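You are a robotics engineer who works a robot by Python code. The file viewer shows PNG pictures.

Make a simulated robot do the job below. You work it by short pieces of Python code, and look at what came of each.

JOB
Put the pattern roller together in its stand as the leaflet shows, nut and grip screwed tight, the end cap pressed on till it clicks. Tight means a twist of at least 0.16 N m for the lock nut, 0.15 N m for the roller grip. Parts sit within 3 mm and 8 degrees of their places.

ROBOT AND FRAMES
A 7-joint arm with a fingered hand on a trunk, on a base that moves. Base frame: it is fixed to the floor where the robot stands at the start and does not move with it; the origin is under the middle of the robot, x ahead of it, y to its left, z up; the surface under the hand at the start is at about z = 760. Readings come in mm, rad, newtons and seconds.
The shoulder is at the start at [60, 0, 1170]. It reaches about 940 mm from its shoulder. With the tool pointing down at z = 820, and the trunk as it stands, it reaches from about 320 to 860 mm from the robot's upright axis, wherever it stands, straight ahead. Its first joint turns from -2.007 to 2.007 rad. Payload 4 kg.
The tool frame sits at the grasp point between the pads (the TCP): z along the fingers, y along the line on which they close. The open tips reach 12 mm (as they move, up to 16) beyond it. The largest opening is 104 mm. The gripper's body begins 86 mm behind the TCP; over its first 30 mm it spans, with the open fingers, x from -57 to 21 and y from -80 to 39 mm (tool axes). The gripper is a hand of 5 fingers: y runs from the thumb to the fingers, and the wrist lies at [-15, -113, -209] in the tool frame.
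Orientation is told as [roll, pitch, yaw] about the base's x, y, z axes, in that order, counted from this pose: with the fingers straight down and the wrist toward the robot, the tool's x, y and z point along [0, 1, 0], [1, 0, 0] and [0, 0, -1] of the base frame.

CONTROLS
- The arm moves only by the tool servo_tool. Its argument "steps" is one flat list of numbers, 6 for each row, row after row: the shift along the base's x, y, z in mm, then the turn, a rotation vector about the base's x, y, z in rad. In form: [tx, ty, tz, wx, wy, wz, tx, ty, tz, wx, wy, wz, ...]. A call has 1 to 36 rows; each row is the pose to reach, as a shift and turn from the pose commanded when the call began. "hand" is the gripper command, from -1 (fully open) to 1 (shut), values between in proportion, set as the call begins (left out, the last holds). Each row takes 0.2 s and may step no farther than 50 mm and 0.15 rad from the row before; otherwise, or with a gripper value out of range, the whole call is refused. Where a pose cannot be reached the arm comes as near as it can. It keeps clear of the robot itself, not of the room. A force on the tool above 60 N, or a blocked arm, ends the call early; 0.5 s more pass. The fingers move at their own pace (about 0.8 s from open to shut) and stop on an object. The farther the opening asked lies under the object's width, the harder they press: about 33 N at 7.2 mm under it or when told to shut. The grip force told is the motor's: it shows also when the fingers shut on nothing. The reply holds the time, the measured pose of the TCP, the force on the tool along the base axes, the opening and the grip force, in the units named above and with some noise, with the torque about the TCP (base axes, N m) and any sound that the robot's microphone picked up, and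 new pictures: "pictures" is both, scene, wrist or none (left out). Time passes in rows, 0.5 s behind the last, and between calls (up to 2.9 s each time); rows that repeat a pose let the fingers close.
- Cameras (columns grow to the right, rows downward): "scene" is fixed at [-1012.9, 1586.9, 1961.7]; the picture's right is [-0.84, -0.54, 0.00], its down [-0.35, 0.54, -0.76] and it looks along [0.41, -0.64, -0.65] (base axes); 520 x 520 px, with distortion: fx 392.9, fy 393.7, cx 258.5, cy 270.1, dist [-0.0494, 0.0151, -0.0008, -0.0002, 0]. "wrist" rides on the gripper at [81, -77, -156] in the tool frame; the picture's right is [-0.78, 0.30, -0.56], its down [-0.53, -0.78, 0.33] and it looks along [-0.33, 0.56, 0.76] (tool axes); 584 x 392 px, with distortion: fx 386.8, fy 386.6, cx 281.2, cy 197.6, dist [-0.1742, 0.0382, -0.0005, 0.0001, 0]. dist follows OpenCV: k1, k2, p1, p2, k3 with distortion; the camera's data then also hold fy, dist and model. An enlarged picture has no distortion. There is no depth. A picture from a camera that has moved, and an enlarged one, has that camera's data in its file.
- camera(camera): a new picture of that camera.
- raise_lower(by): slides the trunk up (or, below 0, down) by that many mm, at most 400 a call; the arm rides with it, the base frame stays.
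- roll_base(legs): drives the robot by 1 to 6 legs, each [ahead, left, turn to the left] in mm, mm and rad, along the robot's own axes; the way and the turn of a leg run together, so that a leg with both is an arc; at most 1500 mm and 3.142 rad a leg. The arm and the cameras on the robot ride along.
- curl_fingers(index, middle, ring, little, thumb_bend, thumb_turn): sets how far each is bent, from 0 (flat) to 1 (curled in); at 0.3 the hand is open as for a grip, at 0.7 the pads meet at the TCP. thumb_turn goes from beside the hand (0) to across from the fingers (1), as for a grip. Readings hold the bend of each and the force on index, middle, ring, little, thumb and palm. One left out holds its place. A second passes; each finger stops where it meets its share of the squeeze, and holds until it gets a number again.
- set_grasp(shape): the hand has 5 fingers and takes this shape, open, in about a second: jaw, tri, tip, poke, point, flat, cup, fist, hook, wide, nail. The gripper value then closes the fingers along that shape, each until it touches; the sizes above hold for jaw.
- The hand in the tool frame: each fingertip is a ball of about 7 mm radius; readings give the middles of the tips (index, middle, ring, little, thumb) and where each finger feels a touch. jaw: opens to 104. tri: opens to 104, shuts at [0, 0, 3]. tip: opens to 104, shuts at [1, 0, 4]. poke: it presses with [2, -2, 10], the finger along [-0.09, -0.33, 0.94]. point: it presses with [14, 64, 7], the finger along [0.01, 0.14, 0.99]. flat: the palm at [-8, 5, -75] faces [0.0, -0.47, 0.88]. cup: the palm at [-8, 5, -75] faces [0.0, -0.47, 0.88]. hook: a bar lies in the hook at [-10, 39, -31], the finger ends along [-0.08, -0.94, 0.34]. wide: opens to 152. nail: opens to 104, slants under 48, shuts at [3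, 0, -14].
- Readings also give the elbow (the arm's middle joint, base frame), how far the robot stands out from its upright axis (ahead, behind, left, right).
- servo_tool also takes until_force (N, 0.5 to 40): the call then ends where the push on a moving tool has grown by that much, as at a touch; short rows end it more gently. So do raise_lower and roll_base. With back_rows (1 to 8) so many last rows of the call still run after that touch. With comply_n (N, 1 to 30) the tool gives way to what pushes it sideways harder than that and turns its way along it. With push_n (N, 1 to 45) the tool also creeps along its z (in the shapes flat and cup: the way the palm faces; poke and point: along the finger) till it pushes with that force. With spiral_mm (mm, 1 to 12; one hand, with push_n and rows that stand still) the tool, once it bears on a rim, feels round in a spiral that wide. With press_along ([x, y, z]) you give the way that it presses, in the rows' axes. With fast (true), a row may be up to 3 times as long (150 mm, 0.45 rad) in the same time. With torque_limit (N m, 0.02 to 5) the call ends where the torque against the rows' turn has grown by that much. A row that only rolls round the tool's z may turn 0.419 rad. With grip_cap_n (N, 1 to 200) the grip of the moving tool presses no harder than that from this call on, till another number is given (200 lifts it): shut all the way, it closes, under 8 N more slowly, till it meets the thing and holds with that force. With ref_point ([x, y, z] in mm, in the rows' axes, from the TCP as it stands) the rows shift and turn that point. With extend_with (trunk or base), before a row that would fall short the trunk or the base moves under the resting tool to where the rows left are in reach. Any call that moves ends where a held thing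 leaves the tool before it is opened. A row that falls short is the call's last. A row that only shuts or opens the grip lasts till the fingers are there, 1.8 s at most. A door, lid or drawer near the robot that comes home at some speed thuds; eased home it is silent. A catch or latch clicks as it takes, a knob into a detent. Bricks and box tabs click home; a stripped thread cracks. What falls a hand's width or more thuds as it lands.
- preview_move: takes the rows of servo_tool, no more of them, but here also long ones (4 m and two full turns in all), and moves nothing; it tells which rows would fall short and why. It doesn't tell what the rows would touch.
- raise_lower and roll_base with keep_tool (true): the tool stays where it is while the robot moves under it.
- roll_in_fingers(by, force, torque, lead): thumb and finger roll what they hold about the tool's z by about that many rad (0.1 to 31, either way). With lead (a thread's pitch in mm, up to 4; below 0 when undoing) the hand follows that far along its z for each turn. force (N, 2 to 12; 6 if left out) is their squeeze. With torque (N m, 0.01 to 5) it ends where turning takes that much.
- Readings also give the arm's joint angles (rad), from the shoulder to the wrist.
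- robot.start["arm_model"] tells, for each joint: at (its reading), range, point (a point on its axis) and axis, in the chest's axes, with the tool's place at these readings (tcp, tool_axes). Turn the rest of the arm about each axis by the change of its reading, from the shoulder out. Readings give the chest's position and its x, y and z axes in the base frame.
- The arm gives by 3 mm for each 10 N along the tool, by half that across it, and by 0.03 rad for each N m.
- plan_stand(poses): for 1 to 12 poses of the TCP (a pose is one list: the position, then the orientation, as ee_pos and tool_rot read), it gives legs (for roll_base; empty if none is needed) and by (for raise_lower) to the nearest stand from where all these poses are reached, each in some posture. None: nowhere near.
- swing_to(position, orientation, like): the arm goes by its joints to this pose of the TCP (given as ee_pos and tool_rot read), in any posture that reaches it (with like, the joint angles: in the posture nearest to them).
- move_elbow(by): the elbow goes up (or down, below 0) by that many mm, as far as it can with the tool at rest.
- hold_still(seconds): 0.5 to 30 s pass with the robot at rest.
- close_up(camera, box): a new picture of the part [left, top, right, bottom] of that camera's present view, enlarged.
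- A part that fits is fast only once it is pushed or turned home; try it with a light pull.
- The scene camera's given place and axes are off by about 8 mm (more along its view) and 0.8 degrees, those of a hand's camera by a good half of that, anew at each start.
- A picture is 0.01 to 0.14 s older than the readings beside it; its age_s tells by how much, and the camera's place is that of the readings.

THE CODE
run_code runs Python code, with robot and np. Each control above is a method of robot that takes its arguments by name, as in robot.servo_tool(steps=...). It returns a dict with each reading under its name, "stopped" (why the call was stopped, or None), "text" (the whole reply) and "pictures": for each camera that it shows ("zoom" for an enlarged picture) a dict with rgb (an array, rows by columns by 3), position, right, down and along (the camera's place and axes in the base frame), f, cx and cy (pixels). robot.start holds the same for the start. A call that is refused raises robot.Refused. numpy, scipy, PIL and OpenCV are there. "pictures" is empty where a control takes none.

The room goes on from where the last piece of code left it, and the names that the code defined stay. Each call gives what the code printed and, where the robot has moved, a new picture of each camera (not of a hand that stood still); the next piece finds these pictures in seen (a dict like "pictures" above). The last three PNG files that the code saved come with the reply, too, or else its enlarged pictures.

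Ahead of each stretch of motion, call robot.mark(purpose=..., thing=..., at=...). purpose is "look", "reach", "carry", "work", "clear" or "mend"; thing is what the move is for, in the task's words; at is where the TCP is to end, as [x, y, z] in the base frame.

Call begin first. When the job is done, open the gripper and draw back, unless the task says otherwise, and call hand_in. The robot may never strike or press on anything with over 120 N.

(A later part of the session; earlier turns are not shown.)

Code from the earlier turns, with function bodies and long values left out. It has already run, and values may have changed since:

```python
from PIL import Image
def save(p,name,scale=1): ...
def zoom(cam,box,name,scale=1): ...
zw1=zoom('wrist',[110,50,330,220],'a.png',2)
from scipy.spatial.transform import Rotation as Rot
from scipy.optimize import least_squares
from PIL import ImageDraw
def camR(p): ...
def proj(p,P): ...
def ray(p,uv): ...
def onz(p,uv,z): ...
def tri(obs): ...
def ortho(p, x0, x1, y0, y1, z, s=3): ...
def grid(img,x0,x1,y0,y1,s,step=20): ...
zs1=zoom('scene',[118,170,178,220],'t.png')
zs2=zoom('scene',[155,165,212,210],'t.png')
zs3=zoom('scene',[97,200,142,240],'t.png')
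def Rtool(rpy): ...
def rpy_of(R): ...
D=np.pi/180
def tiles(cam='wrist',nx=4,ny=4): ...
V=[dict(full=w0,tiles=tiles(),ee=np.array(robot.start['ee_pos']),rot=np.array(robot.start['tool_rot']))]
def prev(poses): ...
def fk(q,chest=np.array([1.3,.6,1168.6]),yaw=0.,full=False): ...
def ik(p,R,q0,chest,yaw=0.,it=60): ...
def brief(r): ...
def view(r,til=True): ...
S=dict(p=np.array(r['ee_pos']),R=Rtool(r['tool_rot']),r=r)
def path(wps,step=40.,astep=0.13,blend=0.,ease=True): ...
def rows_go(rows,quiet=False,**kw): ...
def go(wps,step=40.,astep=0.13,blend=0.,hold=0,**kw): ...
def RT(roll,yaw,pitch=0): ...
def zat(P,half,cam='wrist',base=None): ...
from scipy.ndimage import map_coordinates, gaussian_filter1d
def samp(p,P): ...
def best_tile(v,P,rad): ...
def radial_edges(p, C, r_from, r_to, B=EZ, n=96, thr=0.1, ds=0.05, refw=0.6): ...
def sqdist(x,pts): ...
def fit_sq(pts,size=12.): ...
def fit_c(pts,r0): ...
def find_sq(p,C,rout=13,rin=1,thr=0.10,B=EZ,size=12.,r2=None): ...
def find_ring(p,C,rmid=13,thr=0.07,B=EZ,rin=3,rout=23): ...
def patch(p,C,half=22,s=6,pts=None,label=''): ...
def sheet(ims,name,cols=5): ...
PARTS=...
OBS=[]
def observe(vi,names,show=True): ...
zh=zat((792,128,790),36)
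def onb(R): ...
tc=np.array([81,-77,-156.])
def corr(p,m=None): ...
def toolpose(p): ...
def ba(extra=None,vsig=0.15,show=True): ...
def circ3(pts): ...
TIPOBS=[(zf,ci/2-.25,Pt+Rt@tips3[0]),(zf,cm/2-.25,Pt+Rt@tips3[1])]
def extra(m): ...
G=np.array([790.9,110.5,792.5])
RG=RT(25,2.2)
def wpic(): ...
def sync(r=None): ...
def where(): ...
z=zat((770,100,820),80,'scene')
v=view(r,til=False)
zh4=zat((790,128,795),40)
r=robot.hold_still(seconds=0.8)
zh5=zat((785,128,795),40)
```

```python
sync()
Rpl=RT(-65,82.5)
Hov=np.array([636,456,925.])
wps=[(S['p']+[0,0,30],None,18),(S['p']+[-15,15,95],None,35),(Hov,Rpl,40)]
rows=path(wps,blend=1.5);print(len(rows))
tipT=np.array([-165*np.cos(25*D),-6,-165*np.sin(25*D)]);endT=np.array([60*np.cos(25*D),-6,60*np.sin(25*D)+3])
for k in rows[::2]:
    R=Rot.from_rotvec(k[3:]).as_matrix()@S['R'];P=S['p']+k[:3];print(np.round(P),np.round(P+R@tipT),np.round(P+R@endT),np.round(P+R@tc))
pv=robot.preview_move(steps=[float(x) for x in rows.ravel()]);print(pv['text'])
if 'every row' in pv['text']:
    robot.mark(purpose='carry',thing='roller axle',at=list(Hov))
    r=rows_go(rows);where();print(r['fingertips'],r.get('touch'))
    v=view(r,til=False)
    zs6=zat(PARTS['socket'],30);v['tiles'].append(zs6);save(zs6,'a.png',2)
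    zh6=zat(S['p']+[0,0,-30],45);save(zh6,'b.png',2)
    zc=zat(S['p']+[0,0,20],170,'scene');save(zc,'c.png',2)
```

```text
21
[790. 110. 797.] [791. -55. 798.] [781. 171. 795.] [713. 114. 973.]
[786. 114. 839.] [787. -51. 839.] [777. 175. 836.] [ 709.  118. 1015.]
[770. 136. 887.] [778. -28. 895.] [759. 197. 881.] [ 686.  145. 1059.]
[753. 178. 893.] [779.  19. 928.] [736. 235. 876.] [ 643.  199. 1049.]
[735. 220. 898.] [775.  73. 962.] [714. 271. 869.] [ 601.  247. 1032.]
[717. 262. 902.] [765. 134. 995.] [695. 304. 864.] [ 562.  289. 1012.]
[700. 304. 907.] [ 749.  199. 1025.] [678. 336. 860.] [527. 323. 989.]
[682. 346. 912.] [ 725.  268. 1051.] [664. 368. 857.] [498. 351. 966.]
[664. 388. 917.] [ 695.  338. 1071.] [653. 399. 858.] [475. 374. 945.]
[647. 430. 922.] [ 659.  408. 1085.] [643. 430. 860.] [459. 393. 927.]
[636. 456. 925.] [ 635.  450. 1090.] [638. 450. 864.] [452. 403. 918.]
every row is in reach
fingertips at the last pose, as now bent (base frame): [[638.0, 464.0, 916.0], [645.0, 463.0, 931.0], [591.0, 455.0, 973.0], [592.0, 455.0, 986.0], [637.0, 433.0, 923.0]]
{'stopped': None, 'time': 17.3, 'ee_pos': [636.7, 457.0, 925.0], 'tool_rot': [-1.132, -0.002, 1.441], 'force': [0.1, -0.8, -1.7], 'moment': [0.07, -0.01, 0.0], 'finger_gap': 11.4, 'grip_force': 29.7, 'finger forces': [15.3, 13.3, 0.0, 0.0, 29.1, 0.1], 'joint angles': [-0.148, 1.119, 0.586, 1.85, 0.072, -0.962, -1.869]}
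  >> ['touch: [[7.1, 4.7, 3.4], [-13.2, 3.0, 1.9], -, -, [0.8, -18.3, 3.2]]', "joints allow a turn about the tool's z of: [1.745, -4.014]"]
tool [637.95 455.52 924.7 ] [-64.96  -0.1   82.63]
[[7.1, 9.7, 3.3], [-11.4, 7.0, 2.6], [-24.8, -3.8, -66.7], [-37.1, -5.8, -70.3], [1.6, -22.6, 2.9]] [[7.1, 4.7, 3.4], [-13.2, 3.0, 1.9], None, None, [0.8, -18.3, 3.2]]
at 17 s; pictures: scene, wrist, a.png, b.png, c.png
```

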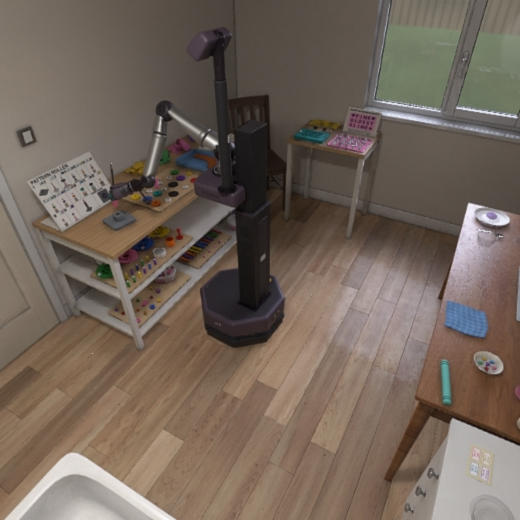

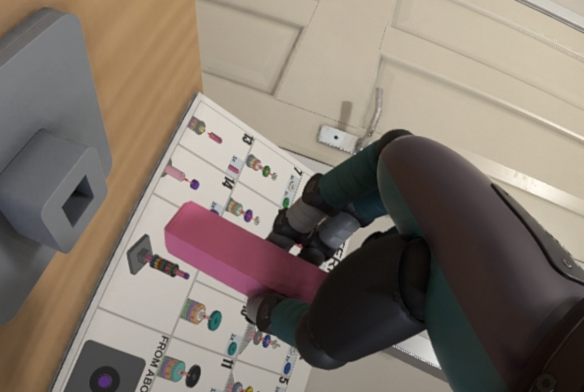

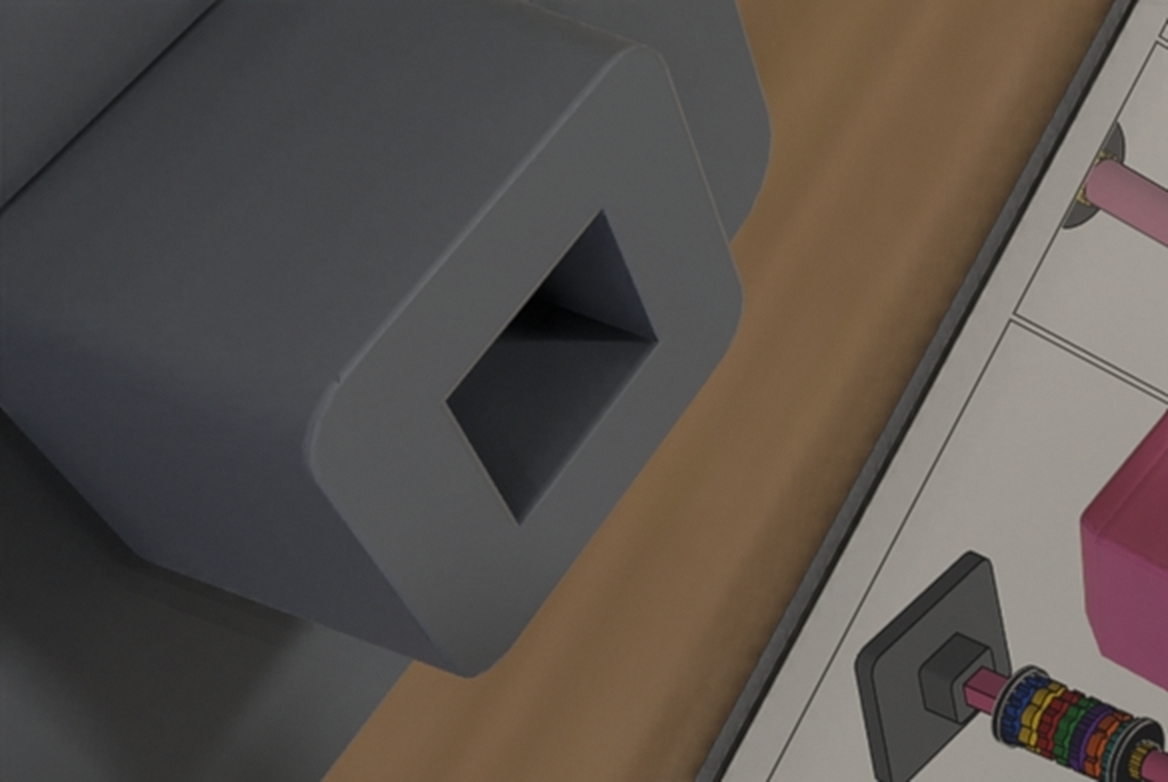

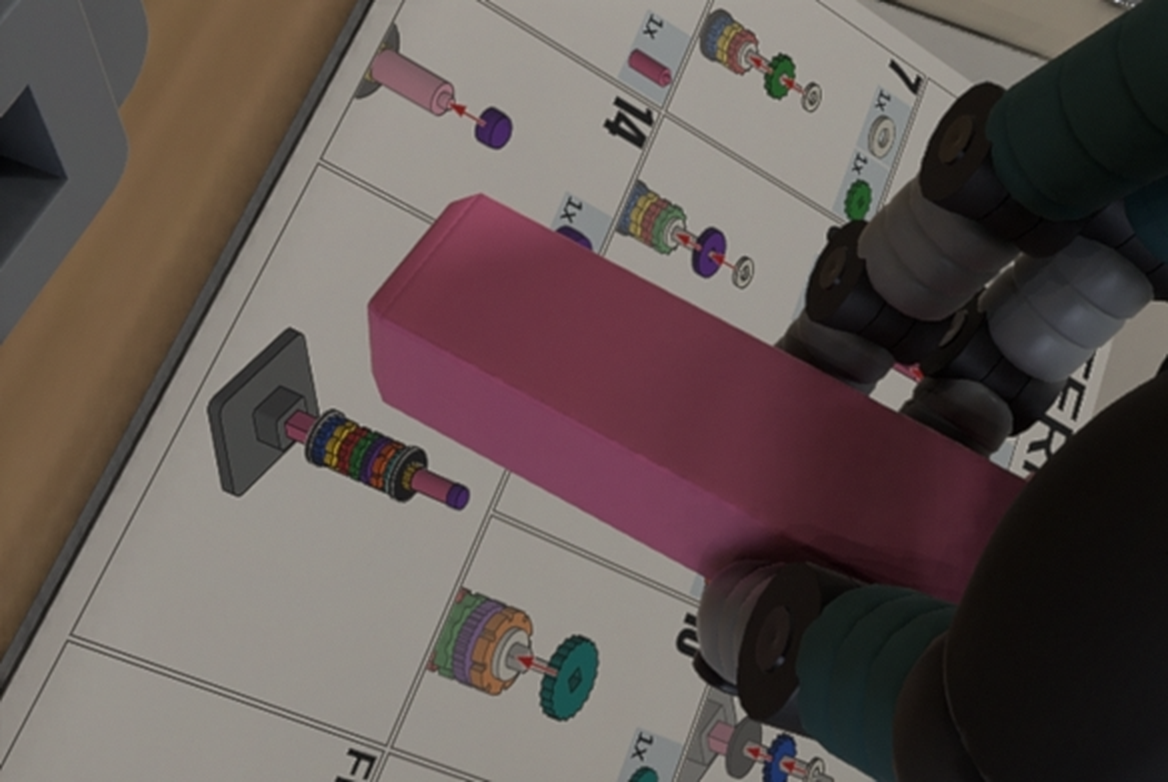

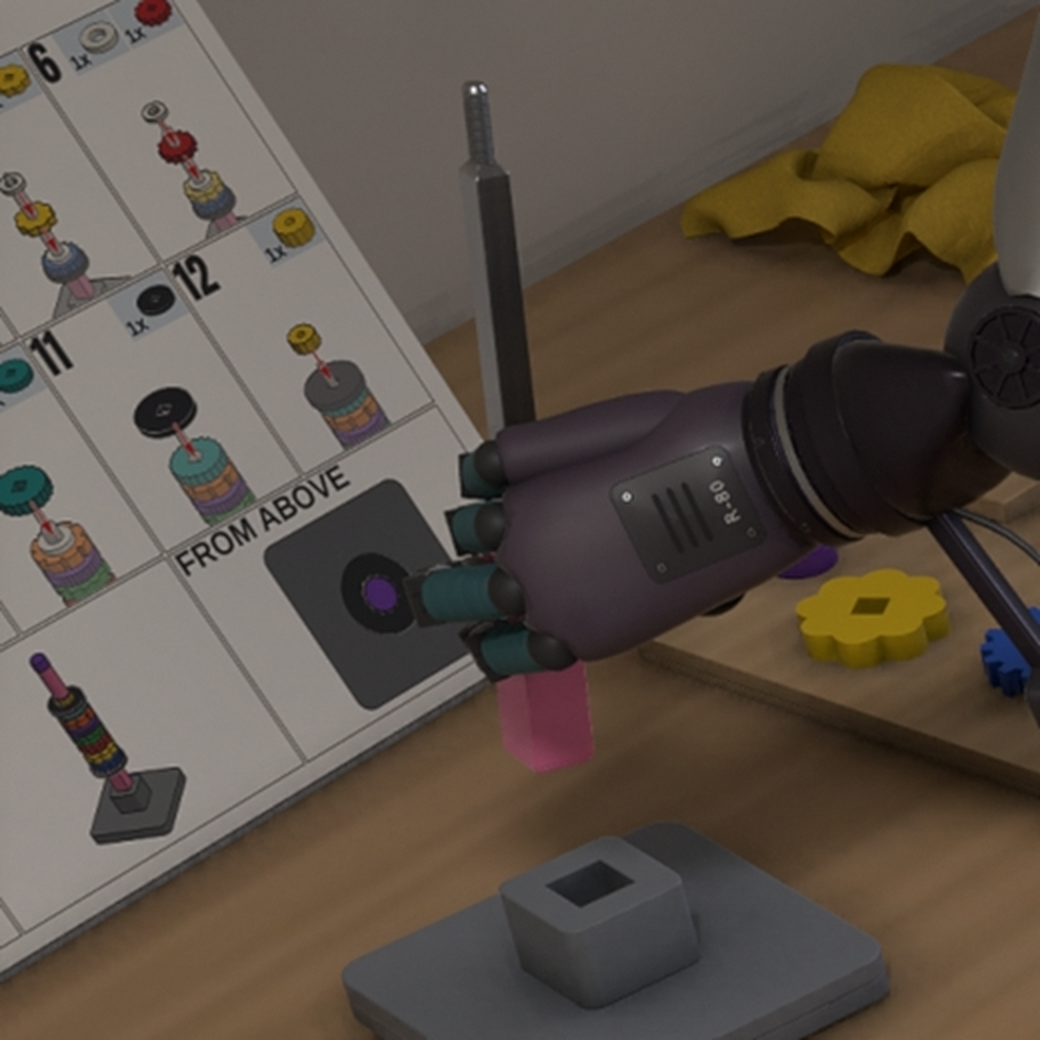

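```python
cs=np.array([(446,401),(603,208),(659,341),(520,525)])/2-.25
o2=[o for o in OBS if o['n']=='socket'][0];f=o2['f']
def sqc(C,yaw,size): return np.array([C+size/np.sqrt(2)*np.array([np.cos(yaw+np.pi/4+k*np.pi/2),np.sin(yaw+np.pi/4+k*np.pi/2),0]) for k in range(4)])
c2=proj(o2['p'],sqc(f['C'],f['yaw'],f['size']))
order=[2,1,0,3]
Q=[]
for k in range(4):
    P,e=tri([(corr(o2['p']),c2[k]),(corr(zs6),cs[order[k]])]);Q.append(P);print(np.round(P,2),np.round(e,2))
PARTS['socket']=np.mean(Q,0)
f5=onz(corr(zs6),cs,PARTS['socket'][2]);print(f5,np.linalg.norm(f5-np.roll(f5,1,0),axis=1))
OBS.append(dict(v=5,n='socket',p=zs6,uv=proj(corr(zs6),f5.mean(0))))
m,X=ba(extra);MOUNT=m.copy()
for n in X: PARTS[n]=X[n]
```

```text
[656.64 460.25 810.68] [1.9 1.9]
[634.54 463.45 810.96] [1.81 1.81]
[631.28 441.7  810.87] [1.91 1.91]
[653.38 438.44 810.62] [1.98 1.98]
[[633.45029628 443.72809788 810.78443198]
 [636.7801706  465.68080219 810.78443198]
 [658.68210458 462.38020468 810.78443198]
 [655.38229667 440.42178614 810.78443198]] [22.17981827 22.2038125  22.14923601 22.20497416]
mount [-2.5  -1.96 -1.68] [-0.345  0.042 -0.084] sd [0.53 0.36 0.58] [0.054 0.119 0.067] cost 26.218564400136657
[(0, 'yellow', np.float64(0.08)), (0, 'blue', np.float64(0.03)), (0, 'teal', np.float64(0.12)), (0, 'orange', np.float64(0.18)), (0, 'blk1', np.float64(0.0)), (0, 'blk2', np.float64(0.0)), (0, 'w1', np.float64(0.07)), (0, 'w2', np.float64(0.0)), (0, 'w3', np.float64(0.0)), (0, 'w4', np.float64(0.0)), (0, 'w5', np.float64(0.0)), (1, 'yellow', np.float64(0.22)), (1, 'blue', np.float64(0.03)), (1, 'teal', np.float64(0.23)), (1, 'orange', np.float64(0.18)), (1, 'purple', np.float64(0.0)), (1, 'w1', np.float64(0.07)), (2, 'yellow', np.float64(0.06)), (2, 'teal', np.float64(0.08)), (2, 'socket', np.float64(0.03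)), (3, 'yellow', np.float64(0.14)), (4, 'yellow', np.float64(0.05)), (5, 'socket', np.float64(0.03))]
dv [[0.31, -0.11, -0.05], [-0.15, 0.02, 0.22], [0.06, 0.72, -0.0], [-0.4, -0.11, -0.09], [0.11, -0.03, -0.0], [-0.01, -0.06, -0.04]]
{'blk1': [577.1, 79.1, 775.0], 'blk2': [662.03, -8.9, 775.0], 'blue': [665.98, 211.51, 779.98], 'orange': [584.09, 222.99, 779.98], 'purple': [676.11, -97.32, 779.97], 'socket': [642.66, 451.72, 810.95], 'teal': [661.15, 131.13, 779.92], 'w1': [729.71, 131.58, 774.33], 'w2': [672.06, 63.44, 774.33], 'w3': [554.65, 152.65, 774.33], 'w4': [746.45, 20.17, 774.33], 'w5': [744.74, -62.19, 774.33], 'yellow': [745.04, 231.52, 780.0]}
at 17 s; pictures: none, as the robot has not moved
```

```python
SM=np.zeros(6)
def scorr(p,m=None): return corr(p,SM if m is None else m)
sc=[(zs1,(304,541),'yellow'),(zs1,(509,577),'blue'),(zs1,(682,484),'teal'),(zs1,(657,656),'orange'),(zs1,(545,447),'w1'),(zs1,(867,603),'w3'),(zs1,(794,411),'w2'),(zs1,(882,225),'w5'),(zs2,(468,335),'purple'),(zs3,(478.5,384),'socket')]
def rs_(m): return np.r_[np.concatenate([np.cross(ray(scorr(p,m),np.array(uv)/2-.25),PARTS[n]-scorr(p,m)['position'])/(0.5 if n!='socket' else 0.15) for p,uv,n in sc]),m[:3]/8,m[3:]/0.014]
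s=least_squares(rs_,SM,x_scale='jac');SM=s.x;print(SM[:3],SM[3:]/D,np.round(np.linalg.norm(rs_(SM)[:30].reshape(-1,3),axis=1)*.5,2))
for n,p,uv,z in (('green',zs2,(360,229),780),('red',zs2,(722,377),780),('w6',zs2,(558,510),774.3),('blk1',zs2,(339,627),775),('blk2',zs2,(329,458),775),('nut',zs2,(621,258),780)): 
    P=onz(scorr(p),np.array(uv)/2-.25,z);print(n,np.round(P,1),PARTS.get(n))
    if n in('green','red','w6','nut'): PARTS[n]=P
def edge_pts(p,a,b,n=12,w=5):
    a=np.array(a)/2-.25;b=np.array(b)/2-.25;t=(b-a)/np.linalg.norm(b-a);nn=np.array([-t[1],t[0]]);out=[]
    im=p['rgb'].astype(np.float32);ss=np.arange(-w,w+.01,.25)
    for f in np.linspace(.08,.92,n):
        c=a+(b-a)*f;U=c+ss[:,None,None]*nn+np.arange(-3,4)[None,:,None]*t
        I=np.stack([map_coordinates(im[...,k],[U[...,1],U[...,0]],order=1).mean(1) for k in range(3)],-1)
        g=np.linalg.norm(gaussian_filter1d(I,3,axis=0,order=1),axis=1);out.append(c+ss[g.argmax()]*nn)
    return np.array(out)
def linedist(p,uv,A,d):
    r_=ray(p,uv);n=np.cross(r_,d);n/=np.linalg.norm(n,axis=-1,keepdims=True);return n@(A-p['position'])
# axle frame: origin at the handle's end, z toward the tip, x out of the face that the camera sees best
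def handle_res(p,E,O,R,h,ch=2.6,cw=1.3):
    out=[]
    for key,(sx,sy) in (('far',(1,1)),('mid',(1,-1)),('near',(-1,-1))):
        if key in E: out+=list(linedist(p,E[key],O+R@np.array([sx*h,sy*h,0]),R[:,2])*(1 if key!='mid' else .4))
    for uv,q in E.get('pts',[]):
        out+=list(np.cross(ray(p,np.array(uv)/2-.25),O+R@np.array([q[0]*(h-q[2]*cw),q[1]*(h-q[2]*cw),ch*(1-q[2])])-p['position']))
    return np.array(out)
Eh=dict(far=edge_pts(zh,(262,153),(1015,375)),mid=edge_pts(zh,(170,352),(967,585),w=3),near=edge_pts(zh,(190,430),(935,640)),pts=[((262,153),(1,1,0)),((224,170),(1,1,1)),((152,340),(1,-1,1)),((190,430),(-1,-1,0))])
E4=dict(far=edge_pts(zh4,(278,205),(945,430)))
Rl=lambda a:Rot.from_euler('z',a).as_matrix()@np.array([[0,0,1],[1,0,0],[0,-1,0.]]).T*np.array([1,1,1])
print(np.linalg.det(Rl(0)))
save(zh4,'a.png',2)
```

```text
[  9.54406701 -12.24195889  22.95731844] [-0.26913598 -0.37892046  0.80294245] [1.7  1.37 0.46 1.19 1.19 1.11 0.25 1.2  2.14 1.17]
green [ 761.4 -136.5  780. ] [772, -134, 779]
red [ 574.4 -116.7  780. ] [585, -126, 779]
w6 [568.3 -21.  774.3] [573, -24, 773]
blk1 [577.5  79.4 775. ] [577.1038376   79.09815852 775.        ]
blk2 [660.3  -7.1 775. ] [662.03427477  -8.89539855 775.        ]
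nut [ 664.4 -168.1  780. ] None
-1.0
at 17 s; pictures: a.png
```

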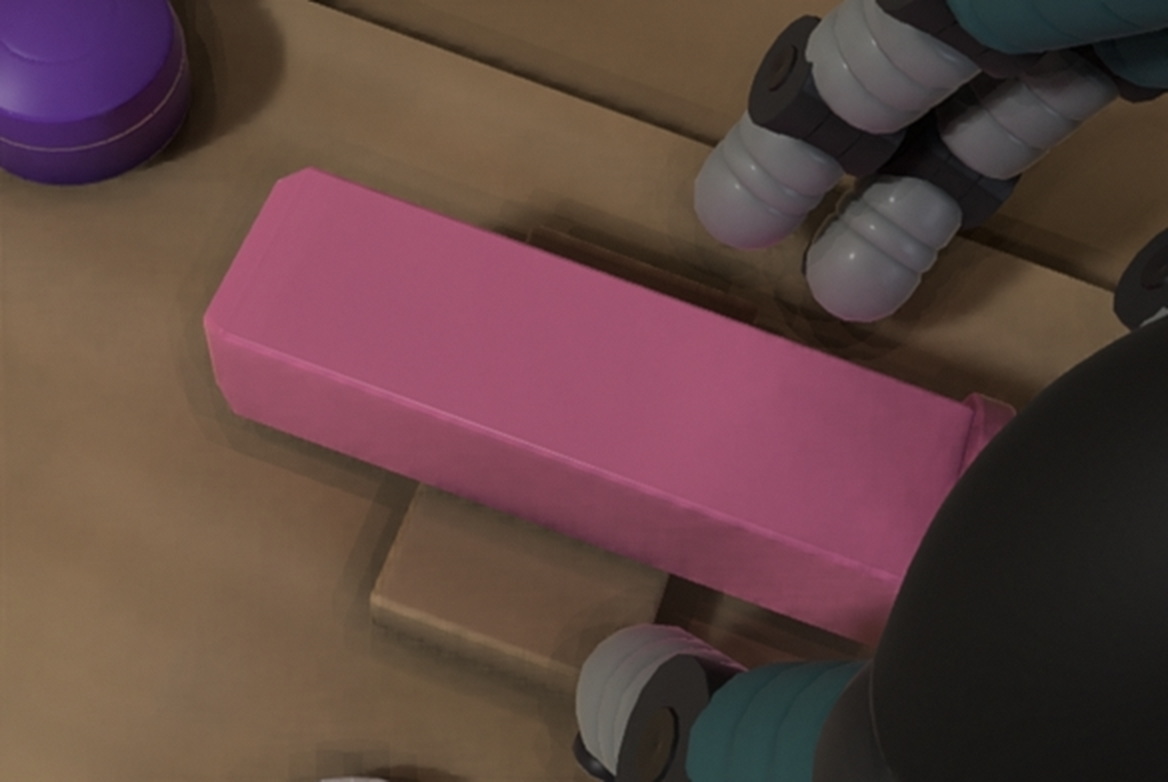

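```python
def corr(p,m=None):
    m=MOUNT if m is None else m
    q=dict(p.get('raw',p));q['raw']=p.get('raw',p);R=onb(camR(q))
    q['position']=np.array(q['position'])+R@m[:3];R=R@Rot.from_rotvec(m[3:6]).as_matrix()
    if len(m)>6:
        q['f']=q['f']*(1+m[6])
        if 'fy' in q: q['fy']=q['fy']*(1+m[6])
    q['right'],q['down'],q['along']=R.T;return q
MOUNT=np.r_[MOUNT[:6],0];SM=np.r_[SM[:6],0]
SOBS=[dict(n=n,p=p,uv=np.array(uv)/2-.25) for p,uv,n in sc]
WH=('yellow','blue','teal','orange','purple','green','red')
def ba(vsig=0.2,rsig=0.0005,fsig=0.01,v0sig=0.2,scene=True,tipsig=0.4,show=True):
    names=sorted(set(o['n'] for o in OBS));nv=len(V);k=14+3*len(names)
    def unpack(x): return x[:7],x[7:14],{n:x[14+3*i:17+3*i] for i,n in enumerate(names)},x[k:].reshape(nv,6)
    def res(x,det=False):
        m,sm,X,dv=unpack(x);out=[];rows=[]
        for o in OBS:
            mm=m.copy();mm[3:6]+=dv[o['v'],3:];p=corr(o['p'],mm);p['position']=p['position']+dv[o['v'],:3];d=ray(p,o['uv']);e=np.cross(d,X[o['n']]-p['position']);out+=list(e/0.1);rows.append((o['v'],o['n'],round(float(np.linalg.norm(e)),2)))
        if scene:
            for o in SOBS:
                if o['n'] in X:
                    p=corr(o['p'],sm);e=np.cross(ray(p,o['uv']),X[o['n']]-p['position']);out+=list(e/0.35);rows.append(('s',o['n'],round(float(np.linalg.norm(e)),2)))
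        wz=[X[n][2] for n in names if n in WH];out+=list((np.array(wz)-np.mean(wz))/0.1)
        wz=[X[n][2] for n in names if n[0]=='w'];out+=list((np.array(wz)-np.mean(wz))/0.1)
        for n in names: out.append((X[n][2]-PARTS[n][2])/20)
        sg=np.full((nv,6),vsig);sg[:,3:]=rsig;sg[0,:2]=v0sig
        out+=list(m[:3]/3)+list(m[3:6]/0.006)+[m[6]/fsig]+list(sm[:3]/10)+list(sm[3:6]/0.014)+[sm[6]/fsig]+list((dv/sg).ravel())
        for p,uv,P in TIPOBS:
            q=corr(p,m);out+=list(np.cross(ray(q,uv),P-q['position'])/tipsig)
        return rows if det else np.array(out)
    x0=np.r_[MOUNT,SM,np.concatenate([PARTS[n] for n in names]),np.zeros(6*nv)]
    s=least_squares(res,x0,loss='soft_l1',f_scale=2,x_scale='jac',max_nfev=30);m,sm,X,dv=unpack(s.x)
    sd=np.sqrt(np.diag(np.linalg.inv(s.jac.T@s.jac)))
    print('mount',np.round(m[:3],2),np.round(m[3:6]/D,3),round(m[6],4),'sd',np.round(sd[:3],2),np.round(sd[3:6]/D,3),round(sd[6],4),'cost',round(s.cost,1));print('scene',np.round(sm[:3],1),np.round(sm[3:6]/D,2),round(sm[6],4))
    if show:
        print([t for t in res(s.x,True) if t[2]>0.15]);print('dv',np.round(dv[:,:3],2).tolist())
        print({n:np.round(X[n],1).tolist() for n in names})
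    return m,sm,X
for kw in (dict(fsig=1e-5),dict(fsig=1e-5,v0sig=3),dict(),dict(v0sig=3)):
    print(kw);m,sm,X=ba(**kw)
```

```text
{'fsig': 1e-05}
mount [-3.46 -2.46 -2.93] [-0.367  0.35  -0.046] -0.0 sd [0.5  0.37 0.54] [0.066 0.1   0.074] 0.0 cost 26.0
scene [-5.3  0.9 13.4] [0.14 0.09 0.49] 0.0
[(1, 'yellow', 0.19), ('s', 'yellow', 0.35), ('s', 'blue', 0.18), ('s', 'teal', 0.2), ('s', 'orange', 0.31), ('s', 'w1', 0.23), ('s', 'w3', 0.43), ('s', 'purple', 0.37), ('s', 'socket', 0.43)]
dv [[0.27, -0.08, -0.06], [-0.17, -0.12, 0.37], [0.26, 0.46, -0.0], [-0.46, -0.06, -0.07], [0.08, -0.06, -0.02], [-0.07, 0.01, -0.13]]
{'blk1': [577.7, 78.2, 775.0], 'blk2': [663.1, -10.7, 775.0], 'blue': [665.8, 210.9, 782.5], 'orange': [584.1, 222.6, 782.5], 'purple': [675.5, -99.0, 782.4], 'socket': [643.9, 452.5, 809.6], 'teal': [660.8, 130.7, 782.5], 'w1': [728.9, 131.1, 777.7], 'w2': [671.3, 63.4, 777.7], 'w3': [554.5, 152.6, 777.7], 'w4': [745.6, 19.9, 777.7], 'w5': [743.9, -62.4, 777.7], 'yellow': [744.8, 230.6, 782.5]}
{'fsig': 1e-05, 'v0sig': 3}
mount [-2.94 -2.57 -2.93] [-0.385  0.207 -0.142] -0.0 sd [0.57 0.37 0.56] [0.066 0.117 0.082] 0.0 cost 22.1
scene [-2.9 -1.8 16.3] [0.12 0.03 0.4 ] 0.0
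[('s', 'yellow', 0.34), ('s', 'blue', 0.18), ('s', 'teal', 0.19), ('s', 'orange', 0.33), ('s', 'w1', 0.24), ('s', 'w3', 0.42), ('s', 'purple', 0.4), ('s', 'socket', 0.45)]
dv [[1.18, -0.69, -0.07], [-0.02, -0.28, 0.32], [0.26, 0.29, -0.03], [-0.32, -0.03, -0.05], [0.12, 0.0, 0.02], [-0.08, 0.02, -0.14]]
{'blk1': [578.1, 77.9, 775.0], 'blk2': [663.5, -10.6, 775.0], 'blue': [665.8, 210.8, 782.5], 'orange': [584.2, 222.3, 782.5], 'purple': [676.0, -98.9, 782.5], 'socket': [643.3, 452.2, 809.9], 'teal': [661.0, 130.6, 782.5], 'w1': [728.9, 131.2, 777.8], 'w2': [671.6, 63.5, 777.8], 'w3': [554.7, 152.3, 777.8], 'w4': [745.7, 20.3, 777.8], 'w5': [744.1, -61.8, 777.8], 'yellow': [744.6, 230.7, 782.5]}
{}
mount [-3.45 -2.44 -2.95] [-0.362  0.341 -0.038] 0.0003 sd [0.5  0.37 1.03] [0.066 0.102 0.077] 0.003 cost 25.4
scene [-4.3  3.5  4. ] [0.22 0.05 0.49] 0.0055
[(1, 'yellow', 0.19), ('s', 'yellow', 0.29), ('s', 'blue', 0.18), ('s', 'teal', 0.2), ('s', 'orange', 0.33), ('s', 'w1', 0.28), ('s', 'w3', 0.38), ('s', 'purple', 0.36), ('s', 'socket', 0.43)]
dv [[0.28, -0.08, -0.07], [-0.17, -0.13, 0.38], [0.26, 0.44, 0.0], [-0.47, -0.05, -0.07], [0.08, -0.05, -0.02], [-0.07, 0.0, -0.13]]
{'blk1': [577.8, 78.3, 775.0], 'blk2': [663.1, -10.6, 775.0], 'blue': [665.8, 211.0, 782.5], 'orange': [584.1, 222.7, 782.5], 'purple': [675.5, -98.8, 782.5], 'socket': [644.0, 452.5, 809.5], 'teal': [660.9, 130.8, 782.5], 'w1': [728.9, 131.2, 777.7], 'w2': [671.4, 63.5, 777.7], 'w3': [554.5, 152.7, 777.7], 'w4': [745.6, 20.0, 777.7], 'w5': [743.9, -62.3, 777.7], 'yellow': [744.8, 230.7, 782.5]}
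{'v0sig': 3}
mount [-2.92 -2.56 -2.91] [-0.381  0.198 -0.133] 0.0002 sd [0.57 0.37 1.03] [0.066 0.117 0.084] 0.0031 cost 21.3
scene [-1.8  1.2  5.2] [ 0.2  -0.01  0.4 ] 0.0064
[('s', 'yellow', 0.27), ('s', 'blue', 0.18), ('s', 'teal', 0.19), ('s', 'orange', 0.35), ('s', 'w1', 0.28), ('s', 'w3', 0.38), ('s', 'purple', 0.41), ('s', 'socket', 0.45)]
dv [[1.22, -0.68, -0.08], [-0.01, -0.29, 0.32], [0.27, 0.27, -0.02], [-0.33, -0.02, -0.05], [0.12, 0.02, 0.03], [-0.08, 0.02, -0.14]]
{'blk1': [578.2, 78.0, 775.0], 'blk2': [663.5, -10.5, 775.0], 'blue': [665.8, 210.8, 782.6], 'orange': [584.2, 222.4, 782.6], 'purple': [676.0, -98.6, 782.5], 'socket': [643.4, 452.3, 809.8], 'teal': [661.0, 130.7, 782.5], 'w1': [728.9, 131.3, 777.8], 'w2': [671.6, 63.6, 777.8], 'w3': [554.8, 152.4, 777.8], 'w4': [745.7, 20.4, 777.8], 'w5': [744.1, -61.7, 777.8], 'yellow': [744.6, 230.7, 782.5]}
at 17 s; pictures: none, as the robot has not moved
```

```python
def adopt(m,sm,X):
    global MOUNT,SM
    MOUNT=m.copy();SM=sm.copy()
    for n in X: PARTS[n]=X[n]
PARTS['blk1'][2]=PARTS['blk2'][2]=778.5
adopt(*ba(fsig=1e-5,v0sig=1,show=False))
E4=dict(far=edge_pts(zh4,(311,168),(970,402)),mid=edge_pts(zh4,(222,334),(895,578),w=3),near=edge_pts(zh4,(235,412),(560,532)),pts=[((311,168),(1,1,0)),((277,181),(1,1,1)),((204,320),(1,-1,1)),((235,412),(-1,-1,0))])
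def Rl(a): return Rot.from_euler('z',a).as_matrix()@np.array([[0,0,1],[1,0,0],[0,-1,0.]]).T   # left-handed on purpose: x up, y to the fingers, z to the tip
s=least_squares(lambda x:np.r_[handle_res(corr(zh),Eh,x[:3],Rl(x[3]),*x[4:]),handle_res(corr(zh4),E4,x[:3],Rl(x[3]),*x[4:])],[788,170,790,.04,10.7,2.6,1.3],loss='soft_l1',f_scale=.1)
print(np.round(s.x,3),np.abs(s.fun).mean());HD=s.x[4:];O_ly=s.x[:3];a_ly=s.x[3]
# length of the axle from the scene view of it lying
zl=scorr(zs1)
for n,uv in (('tip',(787,152)),('shoulder',(742,182)),('collar',(520,305))):
    d=ray(zl,np.array(uv)/2-.25);ax=Rl(a_ly)[:,2];t=np.linalg.lstsq(np.c_[ax,-d],zl['position']-O_ly,rcond=None);print(n,t[0][0],np.sqrt(t[1]))
E6=dict(far=edge_pts(zh6,(481,194),(770,342)),mid=edge_pts(zh6,(386,311),(760,518),w=4),near=edge_pts(zh6,(385,400),(703,578)),pts=[((481,194),(1,1,0)),((451,203),(1,1,1)),((369,303),(1,-1,1)),((385,400),(-1,-1,0))])
def Rst(x): return Rot.from_euler('xy',x[:2]).as_matrix()@Rot.from_euler('z',x[2]).as_matrix()@np.array([[-1,0,0],[0,1,0],[0,0,1.]]).T
def fit_handle(p,E,zc,tipuv,x0,L=226,sw=.3):
    def res(x):
        R=Rst(x[3:]);out=list(handle_res(corr(p),E,x[:3],R,*HD)/.08)
        q=scorr(zc)
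        for uv in tipuv: out+=list(linedist(q,np.array([uv])/2-.25,x[:3],R[:,2])/sw)
        return np.array(out)
    s=least_squares(res,x0,loss='soft_l1',x_scale='jac');sd=np.sqrt(np.diag(np.linalg.inv(s.jac.T@s.jac)))
    print('end',np.round(s.x[:3],2),'tilt x,y, yaw',np.round(s.x[3:]/D,2),'sd',np.round(sd[:3],2),np.round(sd[3:]/D,2),'res',np.abs(s.fun).mean(),s.fun[-len(tipuv):] if tipuv else '');return s.x
x6=fit_handle(zh6,E6,zc,[],[638,450,864,0,0,-8*D])
x6=fit_handle(zh6,E6,zc,[(474.5,88),(486,175),(543,700)],[638,450,864,0,0,-8*D])
f5=onz(corr(zs6),cs,PARTS['socket'][2]);print(f5.mean(0),PARTS['socket'],np.linalg.norm(f5-np.roll(f5,1,0),axis=1),np.degrees(np.arctan2(*(f5[2]-f5[1]+f5[3]-f5[0])[[1,0]])))
print(proj(scorr(zc),PARTS['socket'])*2+.5)
```

```text
mount [-3.05 -2.56 -2.91] [-0.383  0.234 -0.124] -0.0 sd [0.55 0.37 0.56] [0.066 0.114 0.081] 0.0 cost 22.7
scene [-3.4 -1.3 15.8] [0.12 0.04 0.42] 0.0
[7.89075e+02 1.72548e+02 7.83287e+02 4.40000e-02 1.11230e+01 3.04000e+00
 1.96500e+00] 0.12864225574868973
tip 247.5199052772324 [4.48170705]
shoulder 220.90952842634638 [3.55539214]
collar 100.97009509230789 [6.631397]
end [646.9  461.09 862.48] tilt x,y, yaw [  8.29  -1.39 -12.81] sd [0.4  0.13 0.1 ] [0.15 0.47 0.22] res 0.576204679519518 
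end [647.89 461.36 862.46] tilt x,y, yaw [  9.05  -4.35 -13.18] sd [0.38 0.13 0.15] [0.08 0.15 0.22] res 1.4475848763230141 [  0.29917215  -4.80548032 -24.28256629]
[643.93048255 452.36458259 809.80488248] [643.41376313 452.2873995  809.80488248] [22.26552784 22.35332462 22.2450174  22.35189778] -8.70266226423781
[590.5091956  882.17091959]
at 17 s; pictures: none, as the robot has not moved
```

```python
def pt_res(p,uv,P): return np.cross(ray(p,np.array(uv)/2-.25),P-p['position'])
E0=dict(far=edge_pts(zw1,(640,240),(850,392),w=3),near=edge_pts(zw1,(578,332),(795,477),w=3))
def res(x):
    R=Rl(x[3]);return np.r_[handle_res(corr(zh),Eh,x[:3],R,*x[4:])/.1,handle_res(corr(zh4),E4,x[:3],R,*x[4:])/.2,handle_res(corr(zw1),E0,x[:3],R,*x[4:])/.15,linedist(zl,np.array([(787,152),(742,180)])/2-.25,x[:3],R[:,2])/.2]
s=least_squares(res,[788,170,790,.04,10.7,2.6,1.3],loss='soft_l1');print(np.round(s.x,3),np.abs(s.fun).mean(),s.fun[-2:]);HD=s.x[4:];O_ly=s.x[:3];a_ly=s.x[3]
for n,uv in (('tip',(787,152)),('shoulder',(742,182)),('collar',(520,305))):
    d=ray(zl,np.array(uv)/2-.25);ax=Rl(a_ly)[:,2];t=np.linalg.lstsq(np.c_[ax,-d],zl['position']-O_ly,rcond=None);print(n,t[0][0],np.sqrt(t[1]))
x6=fit_handle(zh6,E6,zc,[],[638,450,864,0,0,-8*D])
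x6=fit_handle(zh6,E6,zc,[(474.5,88),(486,175),(546,740)],[638,450,864,0,0,-8*D])
def draw_box(p,O,R,h,L,name,scale=2,extra=()):
    im=Image.fromarray(p['rgb']).resize((p['rgb'].shape[1]*scale,p['rgb'].shape[0]*scale),Image.LANCZOS);d=ImageDraw.Draw(im)
    for sx in (1,-1):
        for sy in (1,-1):
            d.line([tuple(proj(p,O+R@np.array([sx*h,sy*h,z]))*scale+.5) for z in (3,L)],fill=(0,255,0))
    d.line([tuple(proj(p,O+R@np.array([0,0,z]))*scale+.5) for z in (0,240)],fill=(255,255,0))
    im.save(name)
draw_box(corr(zh6),x6[:3],Rst(x6[3:]),HD[0],80,'a.png');draw_box(scorr(zc),x6[:3],Rst(x6[3:]),HD[0],80,'b.png')
```

```text
[7.86797e+02 1.70675e+02 7.90371e+02 4.40000e-02 1.07490e+01 2.91600e+00
 1.86800e+00] 1.3208126456072395 [ 0.08660195 -1.50482603]
tip 240.72836825828804 [0.01732039]
shoulder 214.20667211360754 [0.91661955]
collar 94.66992938206685 [2.10410757]
end [640.3  459.08 864.22] tilt x,y, yaw [  8.3   -1.4  -12.81] sd [0.39 0.13 0.1 ] [0.15 0.48 0.23] res 0.571429063835237 
end [640.52 459.15 864.23] tilt x,y, yaw [  8.62  -2.57 -12.88] sd [0.36 0.11 0.12] [0.07 0.16 0.23] res 0.7911256531244608 [ 0.39040929 -2.27164585 -4.92944091]
at 17 s; pictures: a.png, b.png
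```

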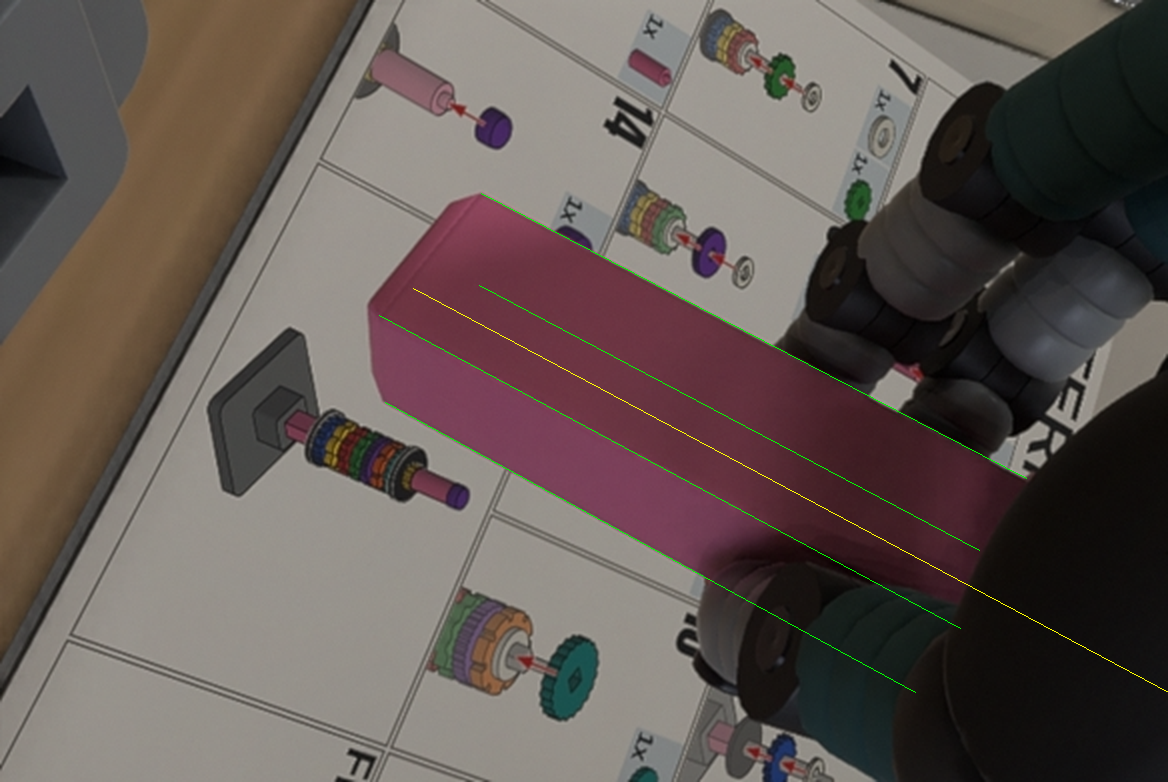

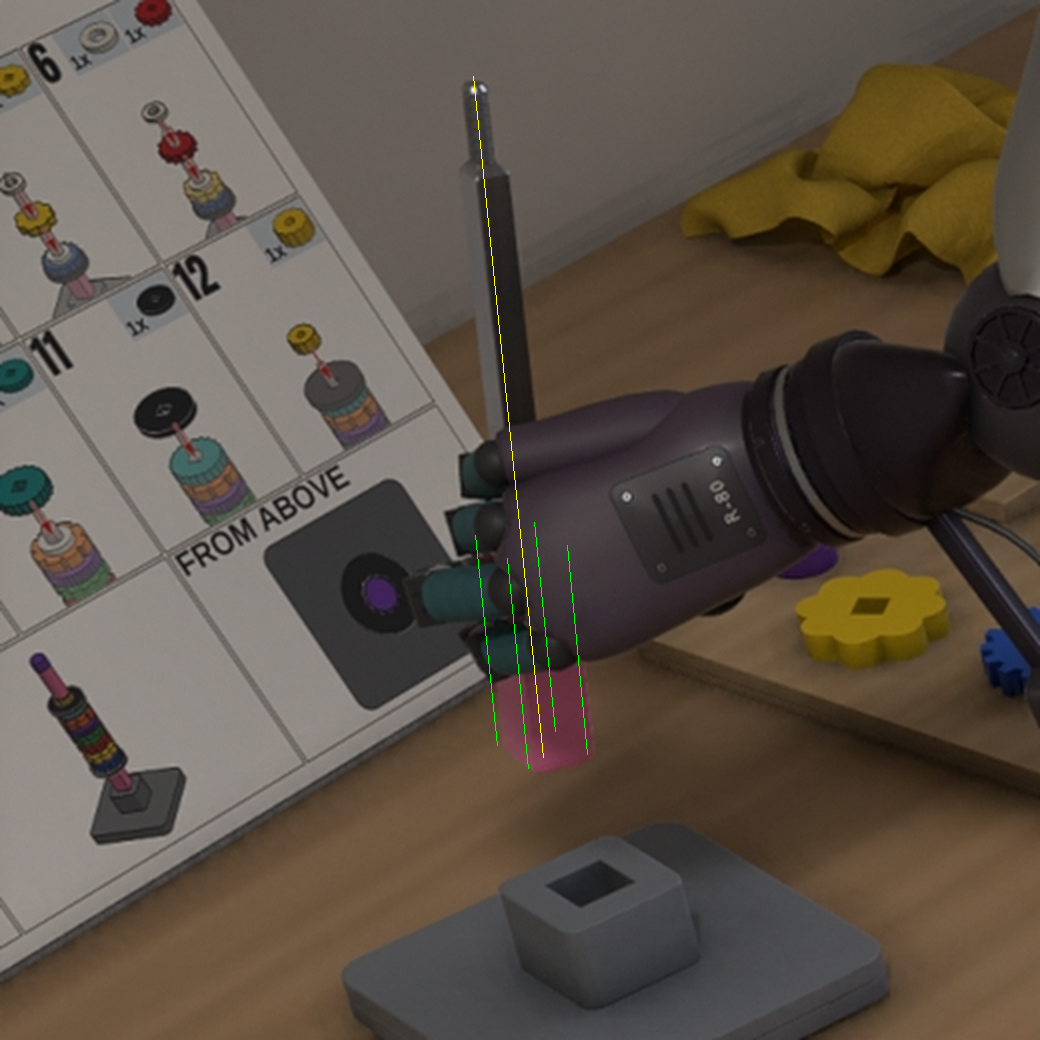

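```python
def fit_handle(p,E,zc,tipuv,x0,sw=.3,hsig=.15):
    def res(x):
        R=Rst(x[3:6]);out=list(handle_res(corr(p),E,x[:3],R,x[6],*HD[1:])/.08)+[(x[6]-HD[0])/hsig]
        q=scorr(zc)
        for uv in tipuv: out+=list(linedist(q,np.array([uv])/2-.25,x[:3],R[:,2])/sw)
        return np.array(out)
    s=least_squares(res,np.r_[x0[:6],HD[0]],loss='soft_l1',x_scale='jac');sd=np.sqrt(np.diag(np.linalg.inv(s.jac.T@s.jac)))
    print('end',np.round(s.x[:3],2),'tilt x,y, yaw',np.round(s.x[3:6]/D,2),'h',round(s.x[6],2),'sd',np.round(sd[:3],2),np.round(sd[3:6]/D,2),'res',np.abs(s.fun).mean(),s.fun[-len(tipuv):] if tipuv else '');return s.x
x6=fit_handle(zh6,E6,zc,[(474.5,88),(486,175),(546,740)],x6)
HD[0]=x6[6]
SOCK=f5.mean(0);SYAW=-8.75*D
def place_pose(Pobj,Robj,Ptar,Rtar):
    dR=Rtar@Robj.T;return Ptar+dR@(S['p']-Pobj),dR@S['R']
sync()
P1,R1=place_pose(x6[:3],Rst(x6[3:6]),SOCK+[0,0,6],Rst([0,0,SYAW]));print(P1,rpy_of(R1)/D)
robot.mark(purpose='carry',thing='roller axle',at=list(P1))
r=go([(P1+[0,0,15],R1,20),(P1,R1,8)],astep=.06,blend=1);where()
print(r['fingertips'])
zh7=zat(SOCK+[0,0,25],42);save(zh7,'a.png',2)
zc7=zat(SOCK+[0,0,110],140,'scene');save(zc7,'b.png',2)
zd7=zat(SOCK+[0,0,10],45,'scene');save(zd7,'c.png',2)
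```

```text
end [638.53 458.56 864.69] tilt x,y, yaw [  8.5   -2.1  -12.97] h 10.63 sd [0.4  0.13 0.11] [0.07 0.16 0.2 ] res 0.585568559615321 [ 0.58207431 -1.43781875  0.34489309]
[645.11343957 458.32790423 875.59470953] [-63.97657852   8.59873013  86.76130252]
{'stopped': None, 'time': 19.2, 'ee_pos': [646.1, 459.8, 876.6], 'tool_rot': [-1.117, 0.151, 1.519], 'force': [0.7, -0.3, -2.9], 'moment': [-0.01, 0.01, 0.02], 'finger_gap': 11.7, 'grip_force': 29.8, 'finger forces': [15.4, 11.6, 0.1, 0.0, 26.5, 0.0], 'joint angles': [-0.201, 1.187, 0.515, 1.751, 0.07, -0.836, -1.965]}
  >> ['touch: [[2.8, 4.0, 3.8], [-11.6, 5.3, 3.4], -, -, [-4.7, -17.5, 2.1]]', "joints allow a turn about the tool's z of: [2.094, -3.665]"]
tool [645.44 458.61 876.42] [-64.04   8.57  86.97]
[[4.0, 8.6, 2.9], [-9.5, 10.3, 2.8], [-24.8, -3.8, -66.7], [-37.1, -5.8, -70.3], [-5.2, -21.9, 2.0]]
at 19 s; pictures: scene, wrist, a.png, b.png, c.png
```

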